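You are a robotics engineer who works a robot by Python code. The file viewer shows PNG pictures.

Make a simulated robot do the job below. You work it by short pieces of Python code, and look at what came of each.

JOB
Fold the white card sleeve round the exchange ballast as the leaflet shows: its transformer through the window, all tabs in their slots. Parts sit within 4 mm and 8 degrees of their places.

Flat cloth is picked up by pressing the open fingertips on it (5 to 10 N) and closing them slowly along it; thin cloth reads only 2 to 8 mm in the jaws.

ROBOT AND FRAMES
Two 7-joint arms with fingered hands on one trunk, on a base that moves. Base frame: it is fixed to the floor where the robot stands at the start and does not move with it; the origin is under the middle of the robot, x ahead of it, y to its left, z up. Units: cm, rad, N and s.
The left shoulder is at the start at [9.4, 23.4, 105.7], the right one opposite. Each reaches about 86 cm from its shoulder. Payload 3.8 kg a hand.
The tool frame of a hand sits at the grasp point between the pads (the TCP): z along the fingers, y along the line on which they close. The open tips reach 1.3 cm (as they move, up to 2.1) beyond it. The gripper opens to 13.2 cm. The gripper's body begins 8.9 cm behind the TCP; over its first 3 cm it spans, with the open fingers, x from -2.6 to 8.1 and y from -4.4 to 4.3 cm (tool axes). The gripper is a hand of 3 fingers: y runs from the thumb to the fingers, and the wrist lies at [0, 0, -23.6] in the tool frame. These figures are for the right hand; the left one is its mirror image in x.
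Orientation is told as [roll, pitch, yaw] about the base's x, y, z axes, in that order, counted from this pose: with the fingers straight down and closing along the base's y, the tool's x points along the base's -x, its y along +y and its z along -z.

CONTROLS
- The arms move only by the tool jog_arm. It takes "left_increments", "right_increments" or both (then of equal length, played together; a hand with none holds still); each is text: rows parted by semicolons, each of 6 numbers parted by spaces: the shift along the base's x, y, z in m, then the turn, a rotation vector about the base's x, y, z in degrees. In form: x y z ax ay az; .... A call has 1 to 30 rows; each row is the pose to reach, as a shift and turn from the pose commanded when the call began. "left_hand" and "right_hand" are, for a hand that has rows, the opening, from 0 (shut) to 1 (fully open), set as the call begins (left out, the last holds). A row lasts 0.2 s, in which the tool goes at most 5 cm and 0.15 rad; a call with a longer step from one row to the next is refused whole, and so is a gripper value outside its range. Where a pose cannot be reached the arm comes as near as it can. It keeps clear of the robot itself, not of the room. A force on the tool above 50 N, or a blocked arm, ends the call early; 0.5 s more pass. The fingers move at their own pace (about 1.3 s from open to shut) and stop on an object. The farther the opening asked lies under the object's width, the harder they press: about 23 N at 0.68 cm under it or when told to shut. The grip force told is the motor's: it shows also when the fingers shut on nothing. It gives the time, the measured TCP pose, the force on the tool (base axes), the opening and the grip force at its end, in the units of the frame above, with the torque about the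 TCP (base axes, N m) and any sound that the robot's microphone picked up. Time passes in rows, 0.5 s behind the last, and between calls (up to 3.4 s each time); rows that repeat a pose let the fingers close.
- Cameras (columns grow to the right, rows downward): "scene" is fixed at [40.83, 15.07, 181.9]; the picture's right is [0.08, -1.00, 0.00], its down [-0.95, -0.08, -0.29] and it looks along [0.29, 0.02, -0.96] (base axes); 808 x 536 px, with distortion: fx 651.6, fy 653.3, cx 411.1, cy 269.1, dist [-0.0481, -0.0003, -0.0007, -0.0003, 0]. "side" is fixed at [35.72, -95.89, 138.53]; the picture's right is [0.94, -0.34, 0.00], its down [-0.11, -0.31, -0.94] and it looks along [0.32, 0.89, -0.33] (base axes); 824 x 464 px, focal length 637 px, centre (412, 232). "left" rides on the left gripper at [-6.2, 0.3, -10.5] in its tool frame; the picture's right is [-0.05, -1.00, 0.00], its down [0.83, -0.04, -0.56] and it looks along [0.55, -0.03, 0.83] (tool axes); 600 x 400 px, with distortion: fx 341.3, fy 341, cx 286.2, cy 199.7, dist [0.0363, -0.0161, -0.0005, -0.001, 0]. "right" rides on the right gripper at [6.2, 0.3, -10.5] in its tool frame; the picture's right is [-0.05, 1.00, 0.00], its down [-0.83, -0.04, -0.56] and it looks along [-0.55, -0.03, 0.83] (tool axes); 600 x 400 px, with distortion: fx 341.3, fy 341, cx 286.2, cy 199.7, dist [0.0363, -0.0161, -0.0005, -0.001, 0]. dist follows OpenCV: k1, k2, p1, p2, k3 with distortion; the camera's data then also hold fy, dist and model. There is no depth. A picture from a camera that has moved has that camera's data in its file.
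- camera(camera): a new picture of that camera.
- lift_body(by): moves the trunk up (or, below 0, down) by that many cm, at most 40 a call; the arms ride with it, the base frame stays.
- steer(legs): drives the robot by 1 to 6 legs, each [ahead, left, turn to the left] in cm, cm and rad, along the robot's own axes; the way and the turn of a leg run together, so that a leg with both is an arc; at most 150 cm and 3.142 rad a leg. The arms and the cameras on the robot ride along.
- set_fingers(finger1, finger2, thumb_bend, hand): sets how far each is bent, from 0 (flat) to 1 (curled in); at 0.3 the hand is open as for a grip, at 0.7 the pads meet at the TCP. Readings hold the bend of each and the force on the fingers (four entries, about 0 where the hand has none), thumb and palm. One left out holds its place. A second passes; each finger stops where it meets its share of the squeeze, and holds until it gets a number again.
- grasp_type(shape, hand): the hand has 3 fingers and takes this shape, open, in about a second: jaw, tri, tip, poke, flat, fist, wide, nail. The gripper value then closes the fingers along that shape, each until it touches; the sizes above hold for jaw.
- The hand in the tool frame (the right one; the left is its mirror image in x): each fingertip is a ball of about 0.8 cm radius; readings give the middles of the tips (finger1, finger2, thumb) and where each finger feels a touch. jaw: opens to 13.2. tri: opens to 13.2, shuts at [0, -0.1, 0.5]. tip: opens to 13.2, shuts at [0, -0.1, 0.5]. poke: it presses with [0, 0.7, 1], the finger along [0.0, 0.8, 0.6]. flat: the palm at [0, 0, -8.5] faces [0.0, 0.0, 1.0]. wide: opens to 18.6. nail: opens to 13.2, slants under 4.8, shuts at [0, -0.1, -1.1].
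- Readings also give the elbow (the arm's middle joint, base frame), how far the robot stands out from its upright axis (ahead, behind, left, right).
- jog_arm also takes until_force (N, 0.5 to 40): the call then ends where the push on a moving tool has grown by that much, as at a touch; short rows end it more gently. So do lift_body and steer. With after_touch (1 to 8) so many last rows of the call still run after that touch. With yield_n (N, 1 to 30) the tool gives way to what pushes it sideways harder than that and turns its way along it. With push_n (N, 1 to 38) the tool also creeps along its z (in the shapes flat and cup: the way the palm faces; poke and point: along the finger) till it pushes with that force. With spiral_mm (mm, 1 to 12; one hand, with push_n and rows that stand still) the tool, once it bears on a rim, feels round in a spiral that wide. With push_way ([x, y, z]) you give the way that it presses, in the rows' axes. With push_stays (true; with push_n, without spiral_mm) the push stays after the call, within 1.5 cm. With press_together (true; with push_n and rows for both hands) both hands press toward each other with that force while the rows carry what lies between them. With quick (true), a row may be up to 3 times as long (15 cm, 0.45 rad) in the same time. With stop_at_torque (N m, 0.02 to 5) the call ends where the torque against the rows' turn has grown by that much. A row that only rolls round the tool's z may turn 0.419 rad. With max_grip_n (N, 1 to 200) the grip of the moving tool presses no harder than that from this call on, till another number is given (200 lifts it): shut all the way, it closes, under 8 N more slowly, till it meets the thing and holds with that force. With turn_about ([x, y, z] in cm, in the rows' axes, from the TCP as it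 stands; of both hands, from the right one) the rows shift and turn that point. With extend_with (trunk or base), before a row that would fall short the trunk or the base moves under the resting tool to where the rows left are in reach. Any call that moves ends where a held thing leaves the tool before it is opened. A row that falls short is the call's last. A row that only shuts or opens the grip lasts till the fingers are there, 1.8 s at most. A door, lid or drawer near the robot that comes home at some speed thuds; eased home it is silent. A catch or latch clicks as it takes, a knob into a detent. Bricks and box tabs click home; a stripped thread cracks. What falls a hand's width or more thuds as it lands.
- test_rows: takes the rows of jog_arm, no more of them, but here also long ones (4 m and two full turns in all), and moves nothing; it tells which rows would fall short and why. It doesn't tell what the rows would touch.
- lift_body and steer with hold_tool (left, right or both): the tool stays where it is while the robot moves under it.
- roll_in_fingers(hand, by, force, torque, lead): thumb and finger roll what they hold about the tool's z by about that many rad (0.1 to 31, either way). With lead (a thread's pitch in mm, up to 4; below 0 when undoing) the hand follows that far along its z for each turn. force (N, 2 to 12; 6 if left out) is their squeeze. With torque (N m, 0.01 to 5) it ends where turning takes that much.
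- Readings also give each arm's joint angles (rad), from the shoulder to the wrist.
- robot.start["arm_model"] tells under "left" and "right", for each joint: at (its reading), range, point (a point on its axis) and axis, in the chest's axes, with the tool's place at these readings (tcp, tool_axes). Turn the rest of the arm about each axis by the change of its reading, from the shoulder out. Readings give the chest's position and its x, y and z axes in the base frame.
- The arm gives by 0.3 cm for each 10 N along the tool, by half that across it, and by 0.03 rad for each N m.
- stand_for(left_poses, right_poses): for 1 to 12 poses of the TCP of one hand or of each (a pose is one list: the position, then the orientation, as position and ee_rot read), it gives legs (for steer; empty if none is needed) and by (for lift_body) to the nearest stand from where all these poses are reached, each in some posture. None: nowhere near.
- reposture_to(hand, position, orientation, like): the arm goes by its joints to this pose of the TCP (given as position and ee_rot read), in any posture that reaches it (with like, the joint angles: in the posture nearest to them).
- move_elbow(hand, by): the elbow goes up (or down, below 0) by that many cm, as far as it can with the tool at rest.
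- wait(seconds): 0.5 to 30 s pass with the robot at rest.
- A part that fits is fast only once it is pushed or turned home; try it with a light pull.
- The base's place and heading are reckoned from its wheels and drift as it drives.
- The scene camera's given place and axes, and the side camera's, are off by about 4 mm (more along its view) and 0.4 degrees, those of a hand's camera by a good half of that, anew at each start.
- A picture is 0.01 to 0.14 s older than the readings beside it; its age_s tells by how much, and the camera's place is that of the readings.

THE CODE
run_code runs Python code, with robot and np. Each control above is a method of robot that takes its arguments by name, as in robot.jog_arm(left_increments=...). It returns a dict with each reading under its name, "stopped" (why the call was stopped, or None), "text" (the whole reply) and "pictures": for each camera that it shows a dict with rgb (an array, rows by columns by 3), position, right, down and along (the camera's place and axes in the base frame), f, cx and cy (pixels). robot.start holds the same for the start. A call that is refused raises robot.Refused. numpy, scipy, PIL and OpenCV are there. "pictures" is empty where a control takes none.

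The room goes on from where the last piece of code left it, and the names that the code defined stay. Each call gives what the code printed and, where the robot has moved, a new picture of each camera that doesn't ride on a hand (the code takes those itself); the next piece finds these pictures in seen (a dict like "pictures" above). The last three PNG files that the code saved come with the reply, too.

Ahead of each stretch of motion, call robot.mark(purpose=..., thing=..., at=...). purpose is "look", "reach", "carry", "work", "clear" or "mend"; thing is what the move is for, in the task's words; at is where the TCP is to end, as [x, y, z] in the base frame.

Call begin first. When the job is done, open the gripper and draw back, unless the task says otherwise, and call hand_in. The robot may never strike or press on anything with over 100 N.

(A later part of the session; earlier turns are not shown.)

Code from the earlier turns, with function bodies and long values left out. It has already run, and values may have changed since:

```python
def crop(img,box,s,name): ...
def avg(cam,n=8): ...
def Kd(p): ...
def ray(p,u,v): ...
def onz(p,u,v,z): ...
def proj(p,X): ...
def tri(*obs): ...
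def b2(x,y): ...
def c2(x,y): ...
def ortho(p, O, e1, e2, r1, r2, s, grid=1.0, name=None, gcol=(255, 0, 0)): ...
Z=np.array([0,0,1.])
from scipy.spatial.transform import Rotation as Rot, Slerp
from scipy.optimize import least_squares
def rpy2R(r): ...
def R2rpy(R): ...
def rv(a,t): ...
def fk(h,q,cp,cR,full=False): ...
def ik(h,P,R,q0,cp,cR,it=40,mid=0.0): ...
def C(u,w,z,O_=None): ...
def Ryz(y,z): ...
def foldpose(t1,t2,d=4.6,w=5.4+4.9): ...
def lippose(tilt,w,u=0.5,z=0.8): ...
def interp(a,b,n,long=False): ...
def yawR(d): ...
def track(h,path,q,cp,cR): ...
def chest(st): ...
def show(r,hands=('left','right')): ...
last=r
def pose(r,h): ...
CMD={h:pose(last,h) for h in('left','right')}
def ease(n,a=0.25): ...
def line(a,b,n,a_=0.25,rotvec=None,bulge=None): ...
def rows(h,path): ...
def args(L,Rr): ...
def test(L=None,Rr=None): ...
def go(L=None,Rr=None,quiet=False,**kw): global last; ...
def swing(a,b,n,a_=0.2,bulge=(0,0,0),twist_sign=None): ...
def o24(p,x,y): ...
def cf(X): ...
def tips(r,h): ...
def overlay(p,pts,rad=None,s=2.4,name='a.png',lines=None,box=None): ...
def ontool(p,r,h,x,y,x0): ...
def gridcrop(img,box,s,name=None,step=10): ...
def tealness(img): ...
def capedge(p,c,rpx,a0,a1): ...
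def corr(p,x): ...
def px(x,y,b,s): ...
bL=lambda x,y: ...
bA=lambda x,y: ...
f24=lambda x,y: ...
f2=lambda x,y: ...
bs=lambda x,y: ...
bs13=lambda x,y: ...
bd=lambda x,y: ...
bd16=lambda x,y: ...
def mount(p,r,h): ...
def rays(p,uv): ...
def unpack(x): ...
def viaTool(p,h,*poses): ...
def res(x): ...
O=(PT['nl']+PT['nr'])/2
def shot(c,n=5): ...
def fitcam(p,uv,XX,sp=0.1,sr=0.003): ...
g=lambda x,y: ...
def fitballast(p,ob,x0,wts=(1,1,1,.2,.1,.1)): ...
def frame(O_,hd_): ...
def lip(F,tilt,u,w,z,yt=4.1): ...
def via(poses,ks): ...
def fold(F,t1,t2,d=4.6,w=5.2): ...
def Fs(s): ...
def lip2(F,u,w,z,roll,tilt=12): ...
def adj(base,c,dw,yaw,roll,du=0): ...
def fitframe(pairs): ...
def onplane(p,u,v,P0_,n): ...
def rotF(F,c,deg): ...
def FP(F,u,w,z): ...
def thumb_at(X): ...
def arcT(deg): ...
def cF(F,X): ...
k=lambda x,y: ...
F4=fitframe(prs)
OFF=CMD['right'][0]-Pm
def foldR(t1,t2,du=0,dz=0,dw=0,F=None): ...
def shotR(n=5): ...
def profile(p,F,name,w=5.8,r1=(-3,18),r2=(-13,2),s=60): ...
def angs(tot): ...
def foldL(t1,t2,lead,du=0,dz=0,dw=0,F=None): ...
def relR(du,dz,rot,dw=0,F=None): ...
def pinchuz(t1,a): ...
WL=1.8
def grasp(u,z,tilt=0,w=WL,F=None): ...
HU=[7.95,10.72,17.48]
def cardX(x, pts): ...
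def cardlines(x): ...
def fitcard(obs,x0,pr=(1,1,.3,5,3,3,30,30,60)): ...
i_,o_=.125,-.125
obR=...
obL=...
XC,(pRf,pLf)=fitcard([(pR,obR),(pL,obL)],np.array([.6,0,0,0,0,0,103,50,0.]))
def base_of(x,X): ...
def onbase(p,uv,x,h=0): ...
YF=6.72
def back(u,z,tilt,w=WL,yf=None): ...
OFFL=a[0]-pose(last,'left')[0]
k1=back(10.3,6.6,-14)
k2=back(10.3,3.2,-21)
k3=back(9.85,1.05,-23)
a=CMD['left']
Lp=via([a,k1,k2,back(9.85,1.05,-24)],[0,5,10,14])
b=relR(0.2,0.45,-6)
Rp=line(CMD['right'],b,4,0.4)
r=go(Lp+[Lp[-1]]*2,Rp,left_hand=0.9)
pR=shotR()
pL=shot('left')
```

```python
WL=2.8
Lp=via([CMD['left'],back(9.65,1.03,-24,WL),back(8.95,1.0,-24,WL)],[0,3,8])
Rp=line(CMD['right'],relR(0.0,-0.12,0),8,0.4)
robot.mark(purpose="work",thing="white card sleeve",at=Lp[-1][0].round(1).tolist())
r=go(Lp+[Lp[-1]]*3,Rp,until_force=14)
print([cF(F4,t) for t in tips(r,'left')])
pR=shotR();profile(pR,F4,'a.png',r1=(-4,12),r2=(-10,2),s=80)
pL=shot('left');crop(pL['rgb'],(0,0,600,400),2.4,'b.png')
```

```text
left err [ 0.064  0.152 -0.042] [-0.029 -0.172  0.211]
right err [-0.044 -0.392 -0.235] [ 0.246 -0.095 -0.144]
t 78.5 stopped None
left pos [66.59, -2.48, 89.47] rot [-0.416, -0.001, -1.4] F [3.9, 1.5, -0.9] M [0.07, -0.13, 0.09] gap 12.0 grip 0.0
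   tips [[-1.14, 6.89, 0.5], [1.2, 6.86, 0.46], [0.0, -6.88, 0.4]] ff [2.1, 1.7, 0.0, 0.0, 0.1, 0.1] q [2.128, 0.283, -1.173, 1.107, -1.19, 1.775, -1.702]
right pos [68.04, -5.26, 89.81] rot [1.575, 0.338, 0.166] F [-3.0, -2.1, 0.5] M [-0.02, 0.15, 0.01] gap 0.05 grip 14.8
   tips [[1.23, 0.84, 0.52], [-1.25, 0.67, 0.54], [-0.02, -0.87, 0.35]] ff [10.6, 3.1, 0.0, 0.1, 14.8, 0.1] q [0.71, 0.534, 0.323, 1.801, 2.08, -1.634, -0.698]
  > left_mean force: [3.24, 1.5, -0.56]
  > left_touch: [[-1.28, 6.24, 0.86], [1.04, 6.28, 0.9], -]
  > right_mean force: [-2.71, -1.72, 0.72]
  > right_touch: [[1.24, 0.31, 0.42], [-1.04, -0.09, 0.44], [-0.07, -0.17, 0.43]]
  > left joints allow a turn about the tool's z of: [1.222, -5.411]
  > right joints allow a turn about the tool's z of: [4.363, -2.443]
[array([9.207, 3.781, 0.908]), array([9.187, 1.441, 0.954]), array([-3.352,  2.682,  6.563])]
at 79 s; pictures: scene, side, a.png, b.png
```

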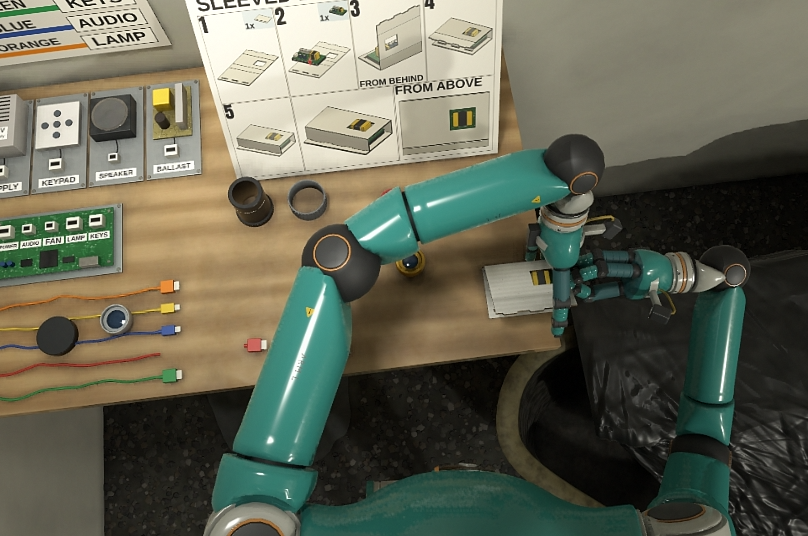

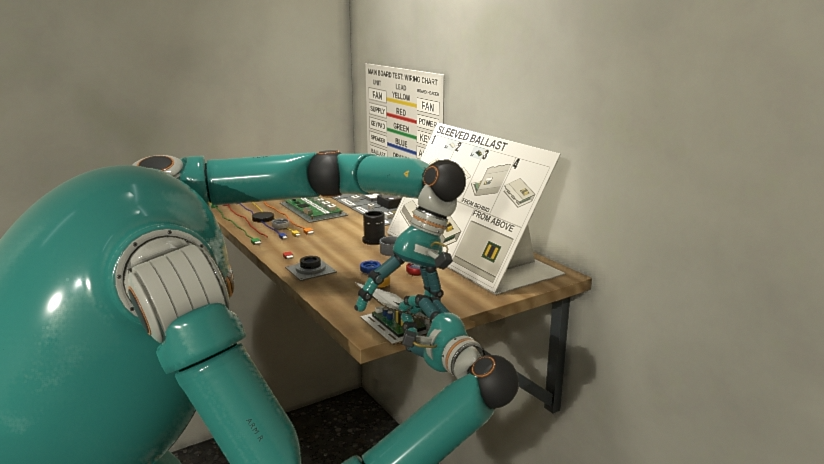

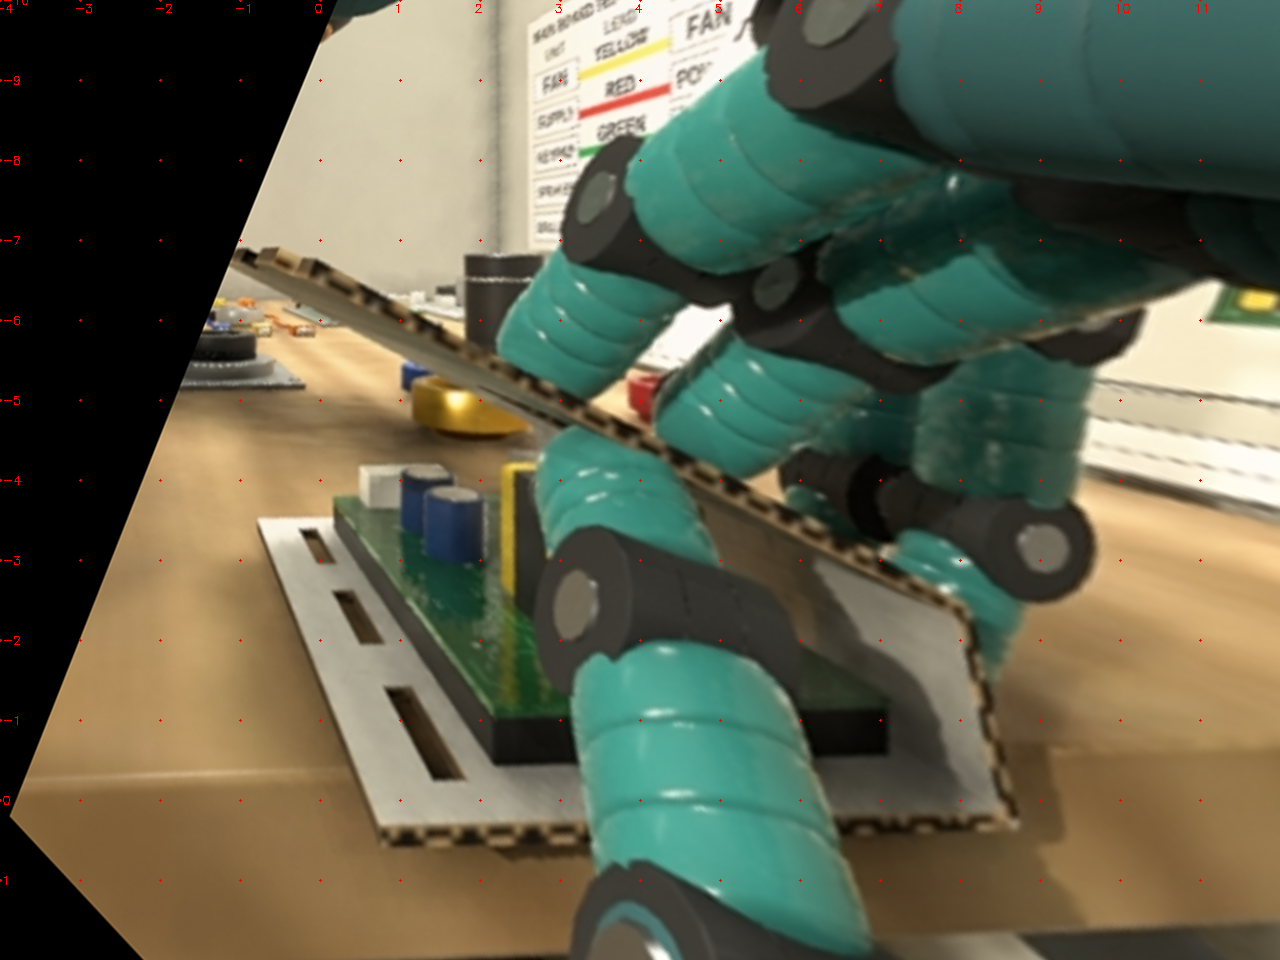

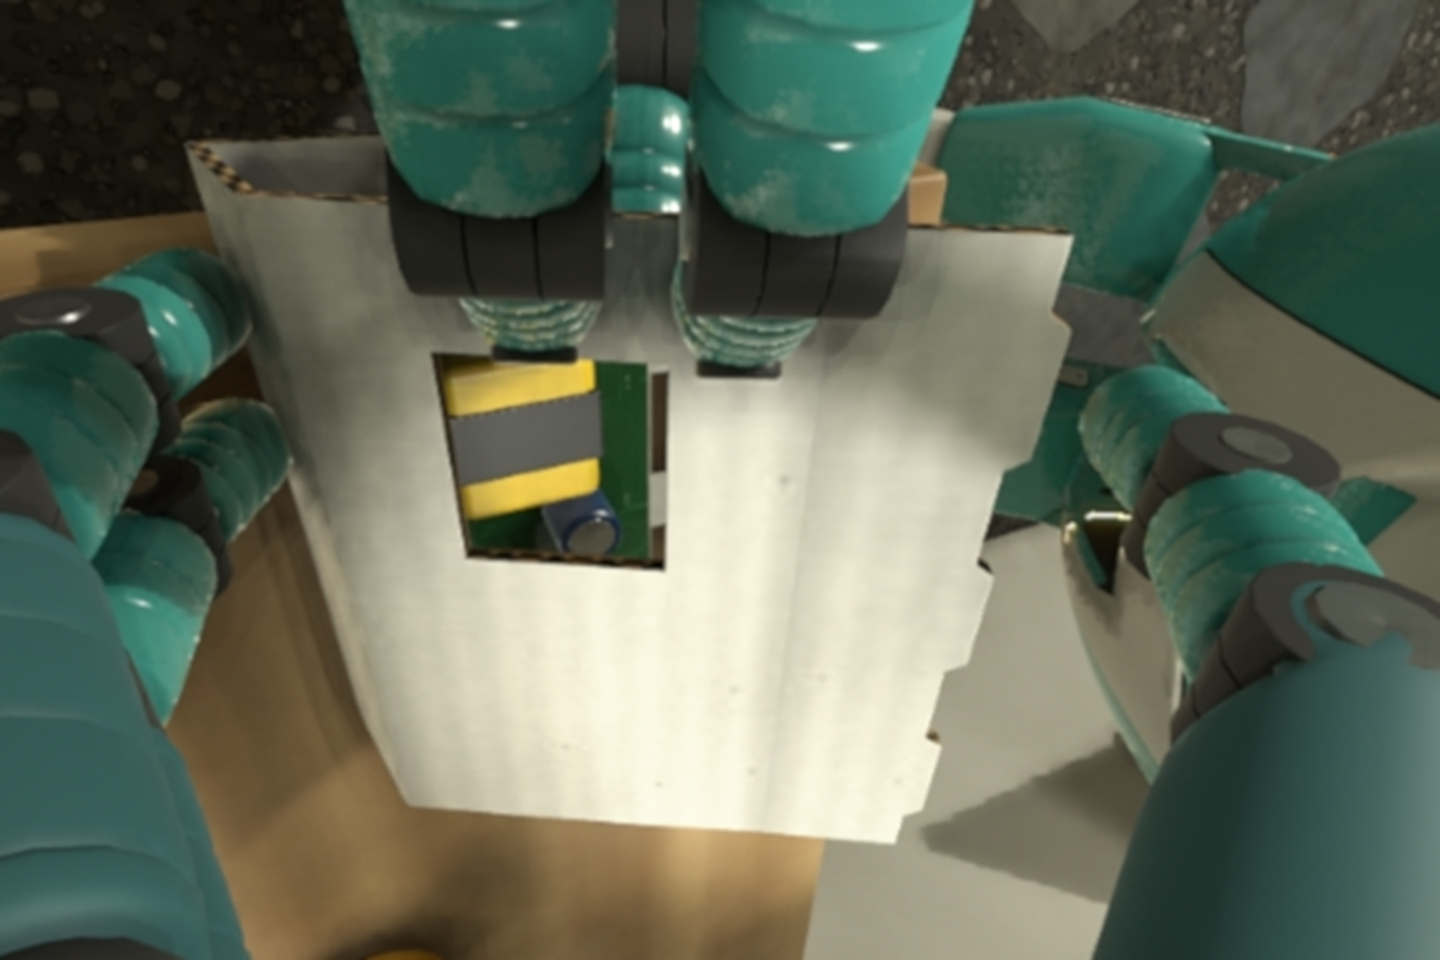

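```python
WL=2.65
Lp=line(CMD['left'],back(8.58,0.95,-24,WL),6,0.35);Rp=line(CMD['right'],relR(0.38,-0.08,1),6,0.35)
r=go(Lp+[Lp[-1]]*3,Rp,until_force=12)
print([cF(F4,t) for t in tips(r,'left')])
pR=shotR();profile(pR,F4,'a.png',r1=(-4,12),r2=(-10,2),s=80)
pL=shot('left');crop(pL['rgb'],(0,0,600,400),2.4,'b.png')
```

```text
left err [ 0.193  0.176 -0.152] [ 0.229 -0.651  0.439]
right err [-0.198 -0.455 -0.115] [0.088 0.196 0.068]
t 80.8 stopped None
left pos [66.33, -2.37, 89.31] rot [-0.407, 0.002, -1.396] F [7.0, 3.3, 0.0] M [0.05, -0.21, 0.13] gap 11.92 grip 0.1
   tips [[-1.15, 6.77, 0.47], [1.2, 6.67, 0.52], [0.0, -6.88, 0.4]] ff [5.0, 1.8, 0.0, 0.1, 0.1, 0.0] q [2.124, 0.291, -1.173, 1.131, -1.194, 1.768, -1.684]
right pos [68.26, -5.26, 89.85] rot [1.573, 0.326, 0.169] F [-5.6, -1.1, 2.1] M [0.01, 0.14, 0.08] gap 0.05 grip 15.1
   tips [[1.15, 0.83, 0.42], [-1.25, 0.67, 0.54], [-0.02, -0.87, 0.35]] ff [10.9, 2.6, 0.1, 0.0, 14.3, 0.0] q [0.719, 0.532, 0.321, 1.785, 2.08, -1.642, -0.719]
  > left_mean force: [6.5, 2.49, 0.4]
  > left_touch: [[-1.24, 6.36, 0.71], [1.11, 6.12, 0.82], -]
  > right_mean force: [-5.29, -2.93, 1.67]
  > right_touch: [[1.18, 0.3, 0.4], [-1.11, -0.03, 0.57], [-0.14, -0.26, 0.39]]
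  > left joints allow a turn about the tool's z of: [1.222, -5.411]
  > right joints allow a turn about the tool's z of: [4.363, -2.443]
[array([8.904, 3.606, 0.875]), array([8.774, 1.257, 0.873]), array([-3.612,  2.563,  6.345])]
at 81 s; pictures: scene, side, a.png, b.png
```

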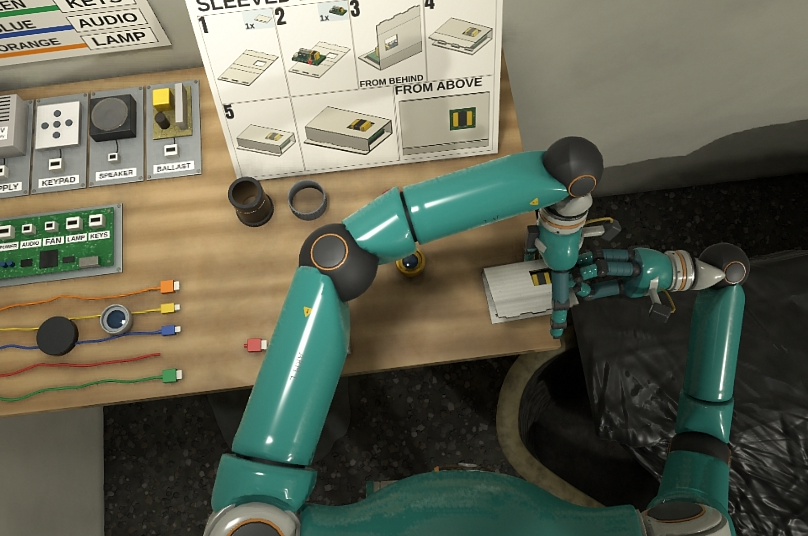

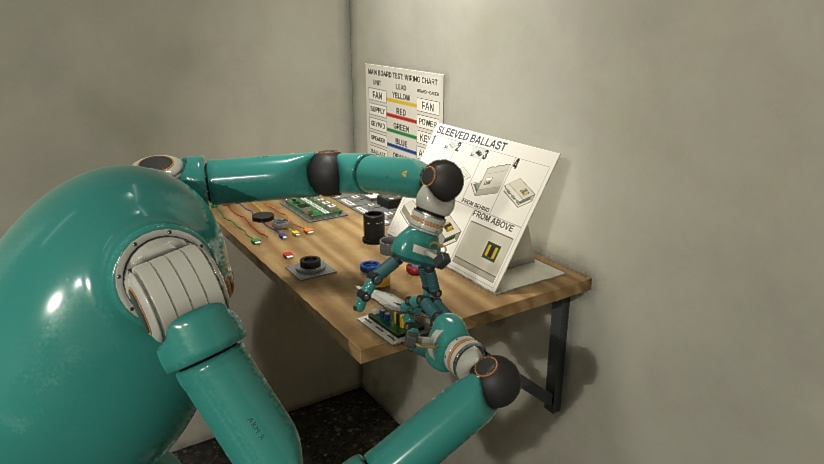

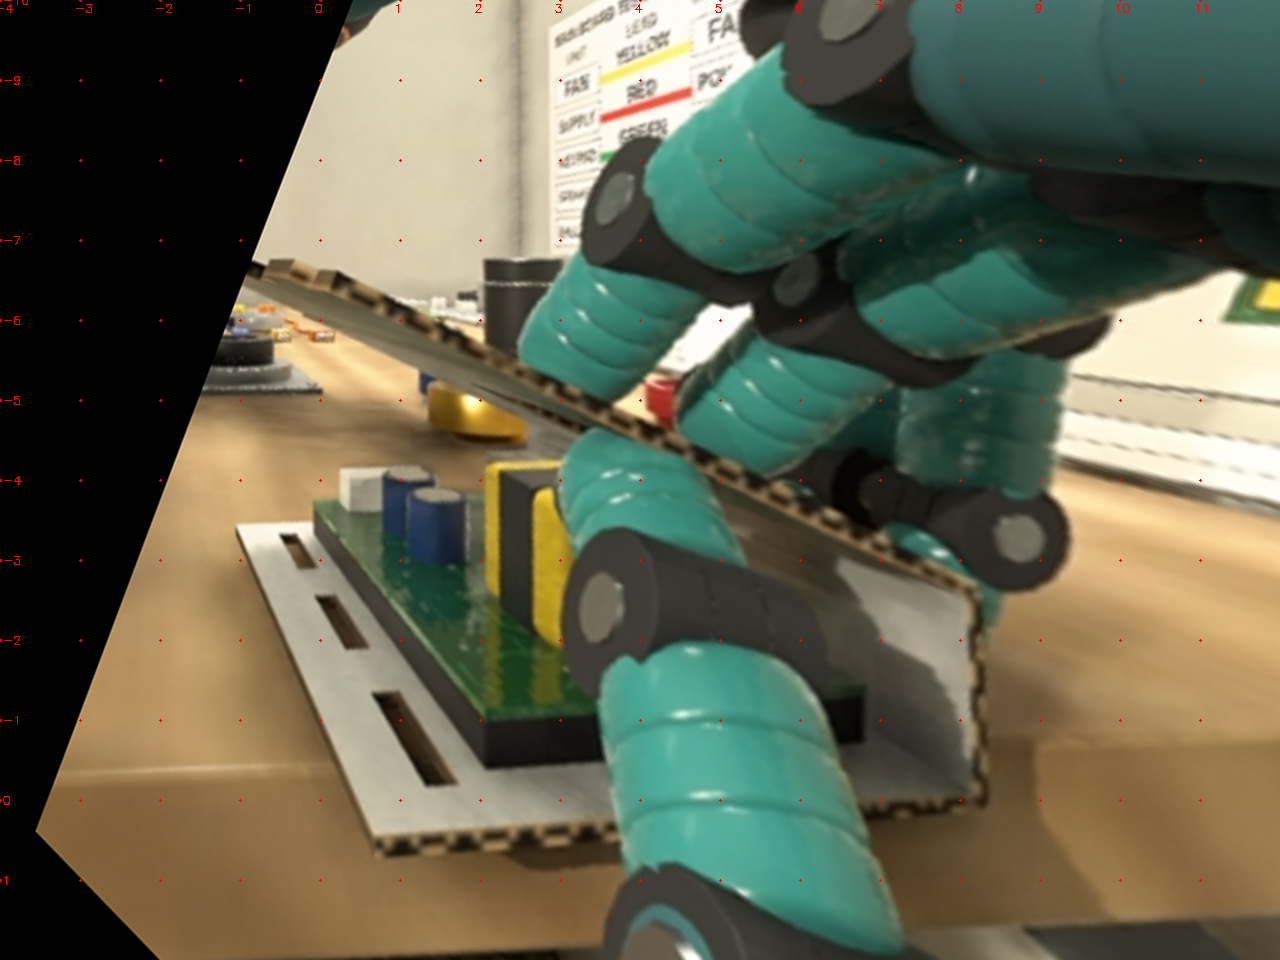

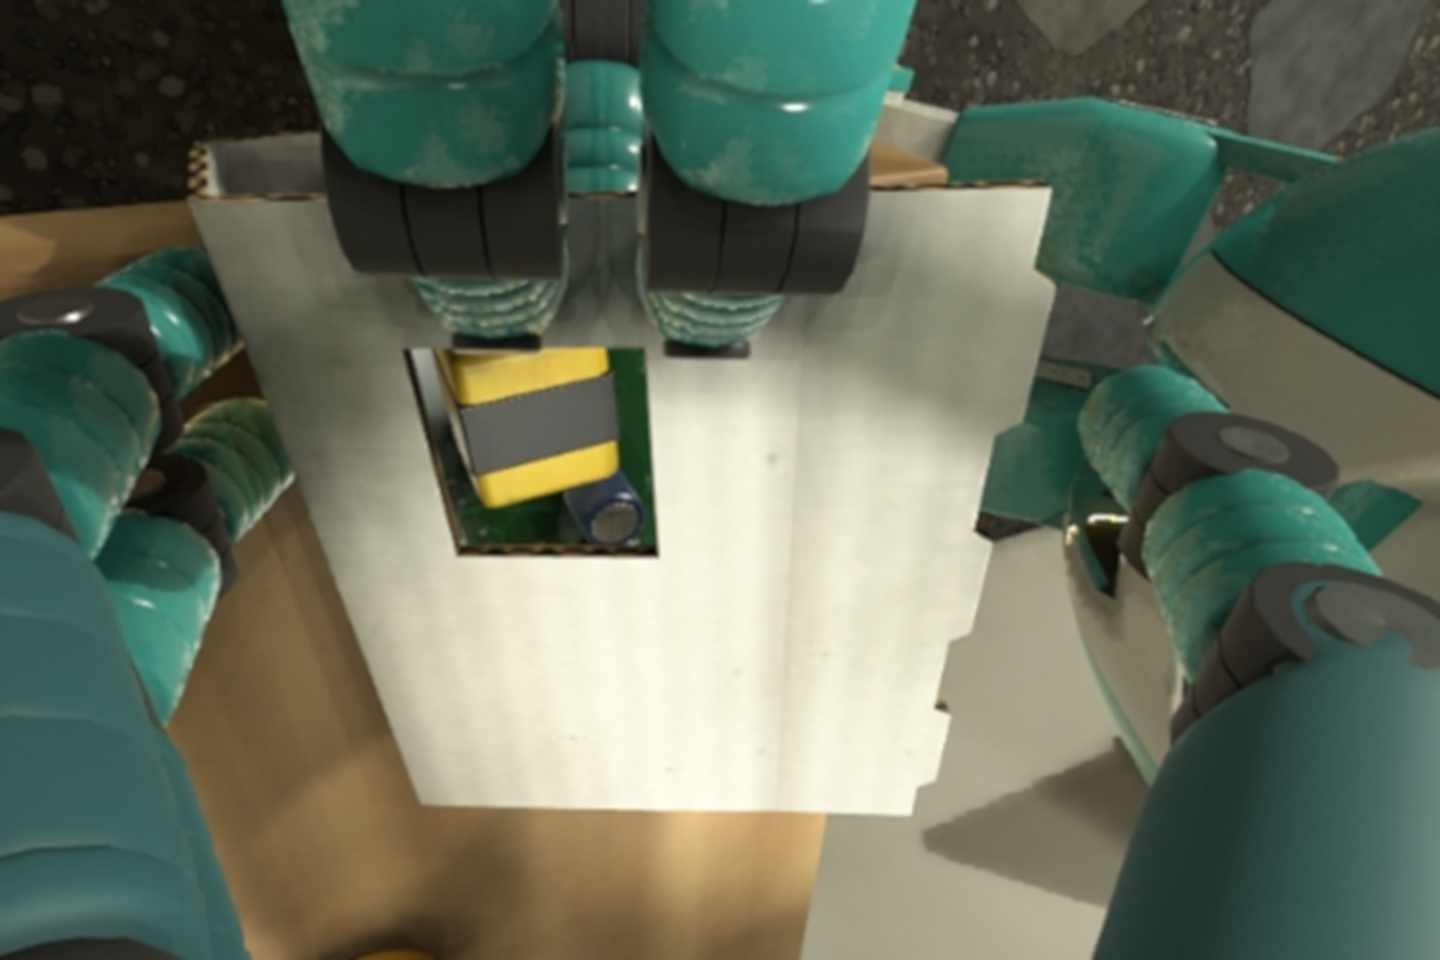

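```python
def pf_(p,x,y,r1=-4,r2=-10,s=80,F=None): return tuple(proj(p,FP(F or F4,r1+x/s,5.8,-(r2+y/s)))[0])
q=lambda x,y:pf_(pR,x,y)
obR=[(q(373,836),(0,0,5.8,i_)),(q(374,858),(0,0,5.8,o_)),(q(235,526),(0,0,-5.8,i_)),(q(425,786),(0,.96,4.98,i_)),(q(457,783),(0,1.41,4.98,i_)),(q(372,694),(0,.96,2.6,i_)),(q(281,535),(0,.96,-4.98,i_)),(q(980,799),(0,7.95,5.8,0)),(q(976,588),(2,10.72,5.8,0)),(q(333,279),(3,20,5.8,0))]
obL=[(f24(190,198),(2,10.72,5.8,o_)),(f24(422,804),(2,10.72,-5.8,o_)),(f24(1050,187),(3,20,5.8,o_)),(f24(911,815),(3,20,-5.8,o_)),(f24(403,349),(2,12.6,3.98,o_)),(f24(645,348),(2,15.6,3.98,o_)),(f24(659,558),(2,15.6,.63,o_)),(f24(456,557),(2,12.6,.63,o_)),(f24(201,143),(0,7.95,5.8,0))]
XC,(pRf,pLf)=fitcard([(pR,obR),(pL,obL)],np.array([.4,0,0,0,0,0,90,62,0.]))
def report(x):
    for n,pt in[('front L',(0,0,-5.8,o_)),('front R',(0,0,4.3,o_)),('h1 L',(0,7.95,-5.8,o_)),('h1 R',(0,7.95,4.3,o_)),('h2',(2,10.72,5.2,0)),('pinch',(2,15.2,5.2,0)),('h3',(2,17.48,WL,0))]: print(n,cF(F4,cardX(x,[pt])[0]).round(2),end='; ')
    print()
report(XC)
print('ballast',onbase(pRf,q(487,767),XC),onbase(pRf,q(313,501),XC,.73),onbase(pRf,q(865,743),XC),[onbase(pLf,f24(x,y),XC,3.15) for x,y in[(613,373),(618,441),(460,409),(476,475)]])
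print(cF(F4,pose(last,'right')[0]))
```

```text
du dw dz yaw roll pitch t1 t2 t3 [-0.06  0.15 -0.09  5.37 -0.12  0.17 90.95 63.21  0.89] rms 0.68 [array([-0.  , -0.04, -0.06]), array([-0.07,  0.02, -0.  ])]
front L [-0.58 -5.25 -0.36]; front R [ 0.36  4.81 -0.34]; h1 L [ 7.33 -5.99 -0.34]; h1 R [ 8.28  4.06 -0.32]; h2 [8.31 4.96 2.58]; pinch [4.29 5.33 4.52]; h3 [2.   2.98 5.5 ]; 
ballast [1.936 4.636 0.   ] [ 1.862 -5.237  0.73 ] [7.486 4.639 0.   ] [array([3.475, 2.78 , 3.15 ]), array([3.498, 1.599, 3.15 ]), array([5.701, 2.759, 3.15 ]), array([5.687, 1.636, 3.15 ])]
[4.287 5.68  4.529]
at 81 s; pictures: none, as the robot has not moved
```

```python
def frame_of(x):
    o,e=cardX(x,[(0,0,0,.125),(0,1,0,.125)]);o[2]=O[2];d=e-o;return frame(o,np.degrees(np.arctan2(d[1],d[0])))
F5=frame_of(XC);print(F5,[cF(F5,t) for t in tips(last,'left')],cF(F5,pose(last,'right')[0]))
p0=pinchuz(91,154);Rp=[]
for s in ease(10,0.3):
    d=pinchuz(91,154+17.5*s)-p0+np.array([-0.2,-0.08])*s;Rp.append(relR(d[0],d[1],12*s,F=F5))
a=CMD['left'];Lp=line(a,(a[0]+0.15*F5[1],a[1]),10,0.3)
robot.mark(purpose="work",thing="white card sleeve",at=(Rp[-1][0]-OFF).round(1).tolist())
r=go(Lp+[Lp[-1]]*3,Rp,until_force=8)
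print([cF(F5,t) for t in tips(r,'left')],cF(F5,pose(last,'right')[0]))
pR=shotR();profile(pR,F5,'a.png',r1=(-4,12),r2=(-8,2),s=80)
pL=shot('left');crop(pL['rgb'],(0,0,600,400),2.4,'b.png')
```

```text
(array([63.136, -0.897, 85.321]), array([0.966, 0.258, 0.   ]), array([ 0.258, -0.966,  0.   ])) [array([8.617, 3.904, 0.875]), array([8.707, 1.553, 0.873]), array([-3.746,  1.695,  6.345])] [3.826 5.536 4.529]
left err [ 0.099  0.177 -0.162] [ 0.103 -0.266  0.211]
right err [-0.205 -0.329 -0.073] [ 0.328 -0.02  -0.001]
t 83.7 stopped None
left pos [66.38, -2.33, 89.3] rot [-0.414, 0.001, -1.4] F [3.8, 1.2, -1.2] M [0.01, -0.12, 0.08] gap 11.82 grip 0.0
   tips [[-1.24, 6.52, 0.51], [1.2, 6.67, 0.52], [0.0, -6.88, 0.4]] ff [4.2, 0.0, 0.0, 0.0, 0.1, 0.0] q [2.124, 0.291, -1.173, 1.126, -1.192, 1.77, -1.693]
right pos [67.67, -5.29, 88.51] rot [1.596, 0.113, 0.172] F [-3.3, -0.8, 1.6] M [0.04, 0.08, 0.06] gap 0.0 grip 15.4
   tips [[1.16, 0.83, 0.41], [-1.21, 0.65, 0.45], [-0.02, -0.87, 0.35]] ff [8.5, 4.9, 0.1, 0.1, 12.8, 0.0] q [0.698, 0.482, 0.347, 1.775, 2.059, -1.681, -0.955]
  > left_mean force: [4.25, 1.34, -0.97]
  > left_touch: [[-1.19, 6.06, 0.87], -, -]
  > right_mean force: [-4.3, -1.39, 1.17]
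  > right_touch: [[1.2, 0.17, 0.38], [-1.06, 0.16, 0.55], [0.06, -0.25, 0.41]]
  > left joints allow a turn about the tool's z of: [1.222, -5.411]
  > right joints allow a turn about the tool's z of: [4.538, -2.094]
[array([8.395, 3.971, 0.888]), array([8.747, 1.552, 0.82 ]), array([-3.669,  1.643,  6.38 ])] [3.248 5.413 3.189]
at 84 s; pictures: scene, side, a.png, b.png
```

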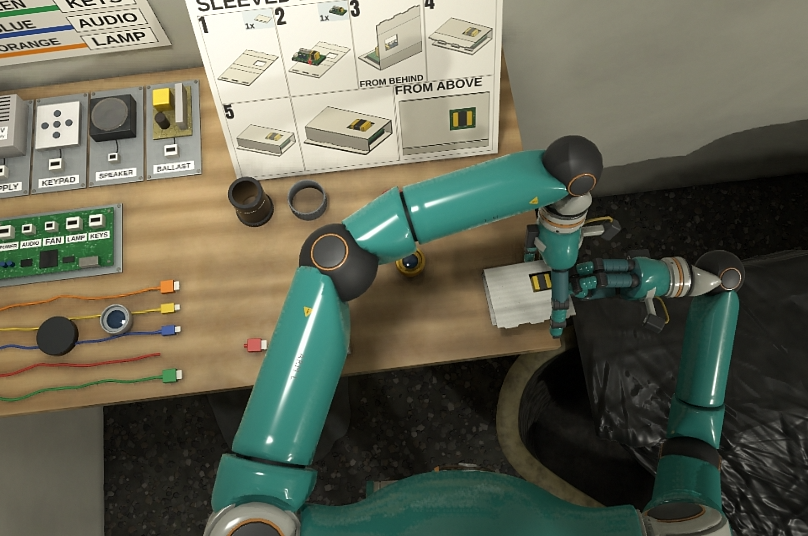

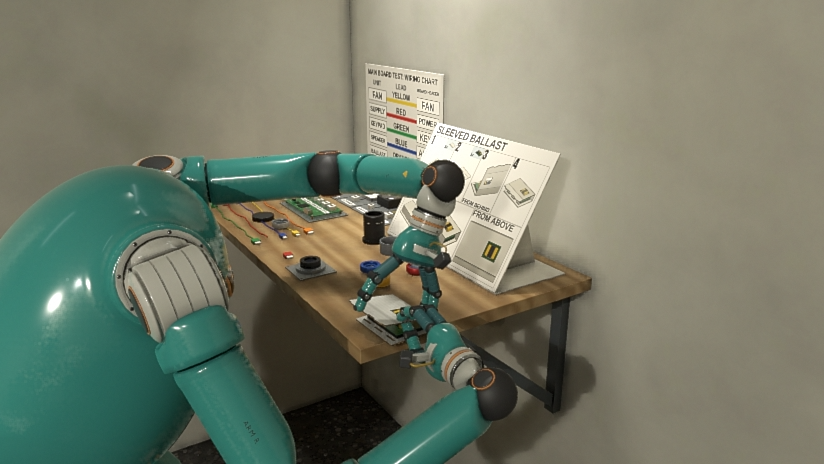

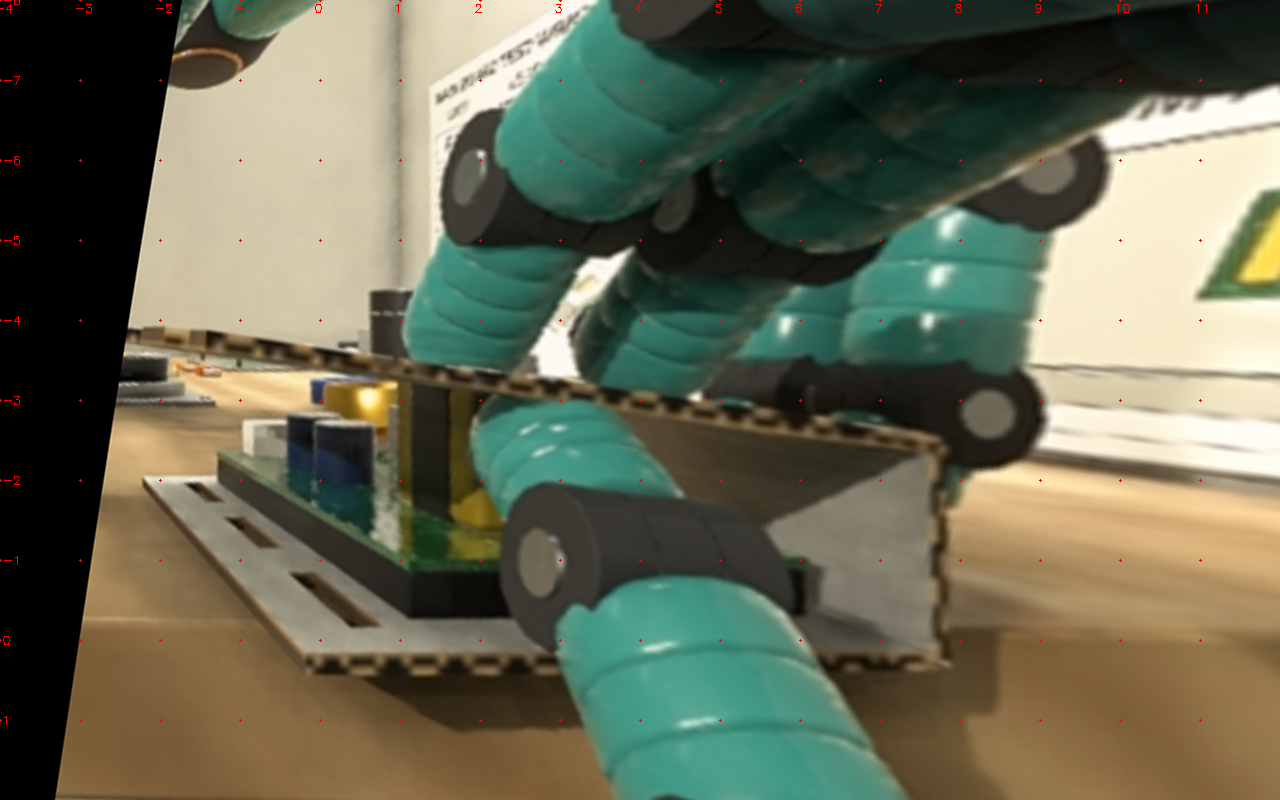

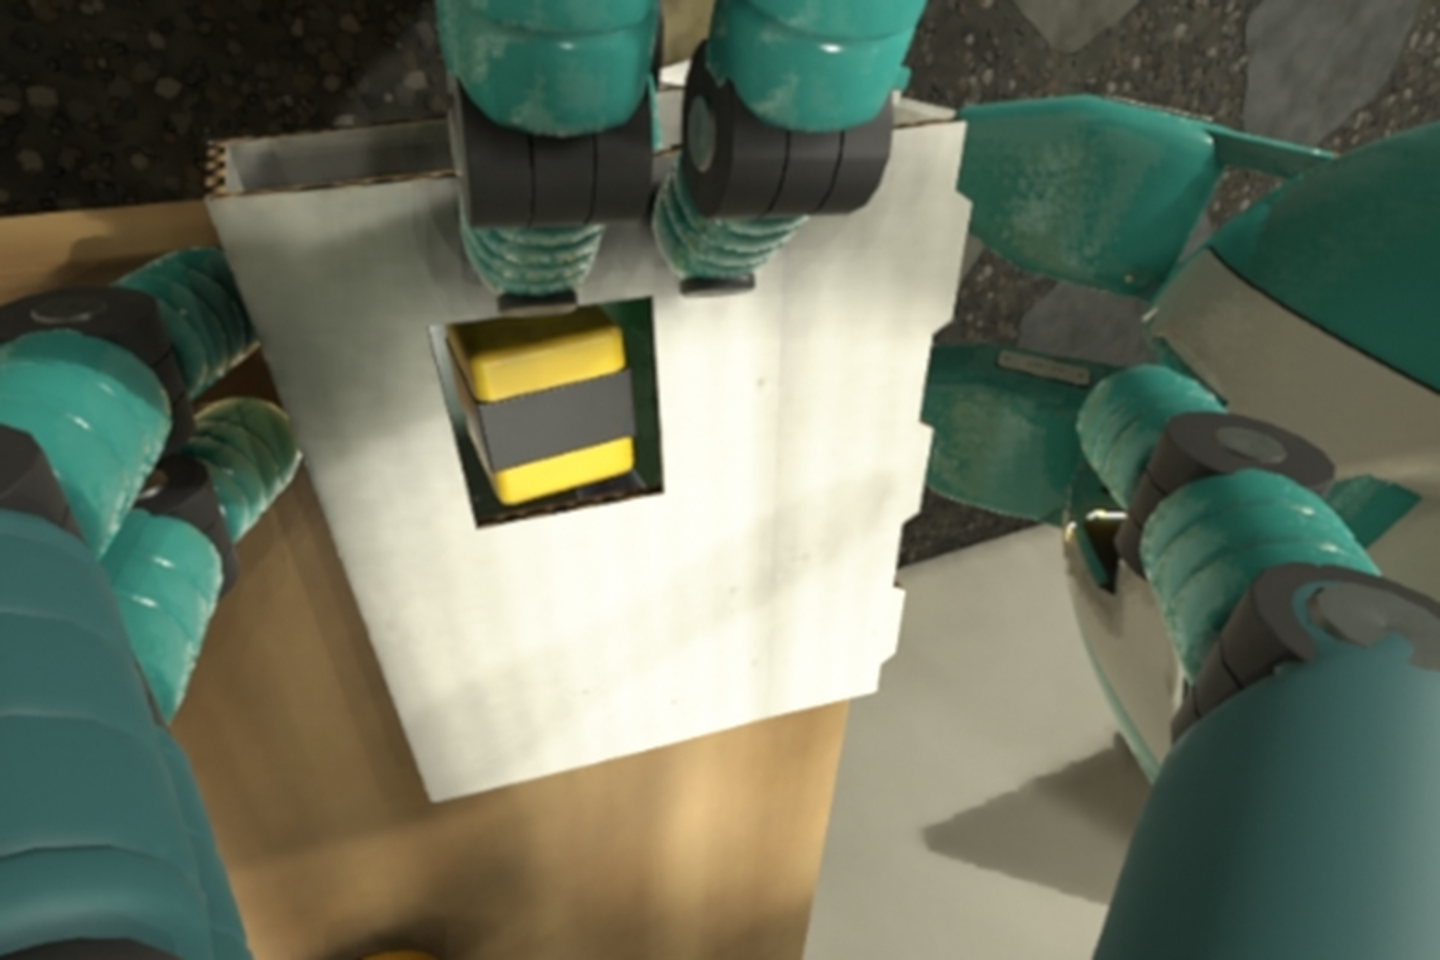

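```python
q=lambda x,y:pf_(pR,x,y,r2=-8,F=F5)
obR=[(q(304,655),(0,0,5.8,i_)),(q(304,675),(0,0,5.8,o_)),(q(143,478),(0,0,-5.8,i_)),(q(352,627),(0,.96,4.98,i_)),(q(381,627),(0,1.41,4.98,i_)),(q(291,573),(0,.96,2.6,i_)),(q(186,483),(0,.96,-4.98,i_)),(q(938,660),(0,7.95,5.8,0)),(q(936,446),(2,10.72,5.8,0)),(q(207,343),(3,20,5.8,0))]
obL=[(f24(206,201),(2,10.72,5.8,o_)),(f24(434,802),(2,10.72,-5.8,o_)),(f24(966,122),(3,20,5.8,o_)),(f24(877,691),(3,20,-5.8,o_)),(f24(429,327),(2,12.6,3.98,o_)),(f24(652,296),(2,15.6,3.98,o_)),(f24(664,492),(2,15.6,.63,o_)),(f24(476,528),(2,12.6,.63,o_)),(f24(217,143),(0,7.95,5.8,0))]
XC,(pRf,pLf)=fitcard([(pR,obR),(pL,obL)],XC+np.array([0,0,0,0,0,0,0,18,0]));report(XC)
F6=frame_of(XC)
print('ballast',[onbase(pLf,f24(x,y),XC,3.15) for x,y in[(629,367),(633,436),(481,404),(494,471)]])
print([cF(F6,t) for t in tips(last,'left')],cF(F6,pose(last,'right')[0]),cF(F6,cardX(XC,[(2,17.48,3,0)])[0]))
OP=0.62;YH=(OP*13.2+1.62)/2-0.03
def backF(u,z,tilt,w=3.0,yf=None,F=None): return lip(F or F6,tilt,u,w,z,yt=yf or YH)
t1_=backF(8.95,1.65,-23);print(cF(F6,CMD['left'][0]),cF(F6,t1_[0]),cF(F6,t1_[0]+t1_[1]@[0,YF,.5]),cF(F6,t1_[0]+t1_[1]@[0,-YH,.4]))
```

```text
du dw dz yaw roll pitch t1 t2 t3 [-0.24  0.12 -0.12  5.25 -0.14 -0.04 89.93 82.44 -1.28] rms 0.84 [array([ 0.1 , -0.02, -0.04]), array([-0.07, -0.01,  0.07])]
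front L [-0.75 -5.29 -0.38]; front R [ 0.17  4.77 -0.35]; h1 L [ 7.16 -6.02 -0.39]; h1 R [ 8.09  4.04 -0.36]; h2 [8.18 4.93 2.54]; pinch [3.76 5.33 3.13]; h3 [1.27 3.   3.43]; 
ballast [array([3.458, 2.84 , 3.15 ]), array([3.488, 1.646, 3.15 ]), array([5.636, 2.796, 3.15 ]), array([5.654, 1.663, 3.15 ])]
[array([8.578, 4.011, 0.888]), array([8.925, 1.592, 0.82 ]), array([-3.49 ,  1.707,  6.38 ])] [3.435 5.464 3.189] [1.256 2.991 3.433]
[2.805 2.418 4.14 ] [4.661 3.    4.014] [10.651  3.     0.928] [0.02  3.    5.549]
at 84 s; pictures: none, as the robot has not moved
```

```python
robot.mark(purpose="reach",thing="white card sleeve",at=backF(8.7,0.95,-22)[0].round(1).tolist())
Lp=line(CMD['left'],t1_,6,0.35);Rp=line(CMD['right'],relR(-0.25,0.1,-3,F=F6),6,0.35)
r=go(Lp,Rp,quiet=True)
t2_=backF(8.8,0.98,-22.5)
r=go([t1_]*4+line(t1_,t2_,5,0.35)+[t2_]*2,left_hand=OP);show(r,['right'])
print([cF(F6,t) for t in tips(r,'left')],cF(F6,pose(last,'right')[0]),r['left_bend'])
pR=shotR();profile(pR,F6,'a.png',r1=(-4,12),r2=(-8,2),s=80)
pL=shot('left');crop(pL['rgb'],(0,0,600,400),2.4,'b.png')
```

```text
left err [-0.03   0.098  0.052] [0.051 0.031 0.172]
t 89.1 stopped None
left pos [68.03, -2.54, 88.68] rot [-0.393, 0.001, -1.309] F [3.3, 0.8, 4.1] M [0.06, -0.21, -0.02] gap 8.38 grip 0.0
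   tips [[-1.29, 5.02, 0.5], [1.26, 5.01, 0.44], [-0.01, -5.01, 0.41]] ff [2.1, 2.3, 0.0, 0.1, 0.0, 0.0] q [2.121, 0.291, -1.183, 1.093, -1.216, 1.738, -1.653]
  > left_mean force: [3.35, 0.67, 2.5]
  > left_touch: [[-1.22, 4.55, 0.92], [1.11, 4.56, 0.8], -]
  > right_mean force: [-1.89, -0.42, 1.3]
  > right_touch: [[1.14, 0.06, 0.34], [-1.21, 0.07, 0.43], [-0.01, -0.23, 0.4]]
  > left joints allow a turn about the tool's z of: [1.396, -5.236]
t 89.1 stopped None
right pos [67.52, -5.36, 88.53] rot [1.592, 0.163, 0.167] F [-2.5, -0.2, 1.5] M [0.05, 0.0, 0.01] gap 0.0 grip 15.1
   tips [[1.19, 0.77, 0.48], [-1.14, 0.72, 0.5], [-0.02, -0.87, 0.35]] ff [7.1, 7.1, 0.0, 0.0, 13.1, 0.0] q [0.688, 0.489, 0.344, 1.785, 2.063, -1.669, -0.906]
  > left_mean force: [3.35, 0.67, 2.5]
  > left_touch: [[-1.22, 4.55, 0.92], [1.11, 4.56, 0.8], -]
  > right_mean force: [-1.89, -0.42, 1.3]
  > right_touch: [[1.14, 0.06, 0.34], [-1.21, 0.07, 0.43], [-0.01, -0.23, 0.4]]
  > left joints allow a turn about the tool's z of: [1.396, -5.236]
[array([8.936, 4.172, 0.973]), array([8.942, 1.622, 1.035]), array([-0.298,  2.923,  4.898])] [3.272 5.493 3.209] [0.44, 0.44, 0.45]
at 89 s; pictures: scene, side, a.png, b.png
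```

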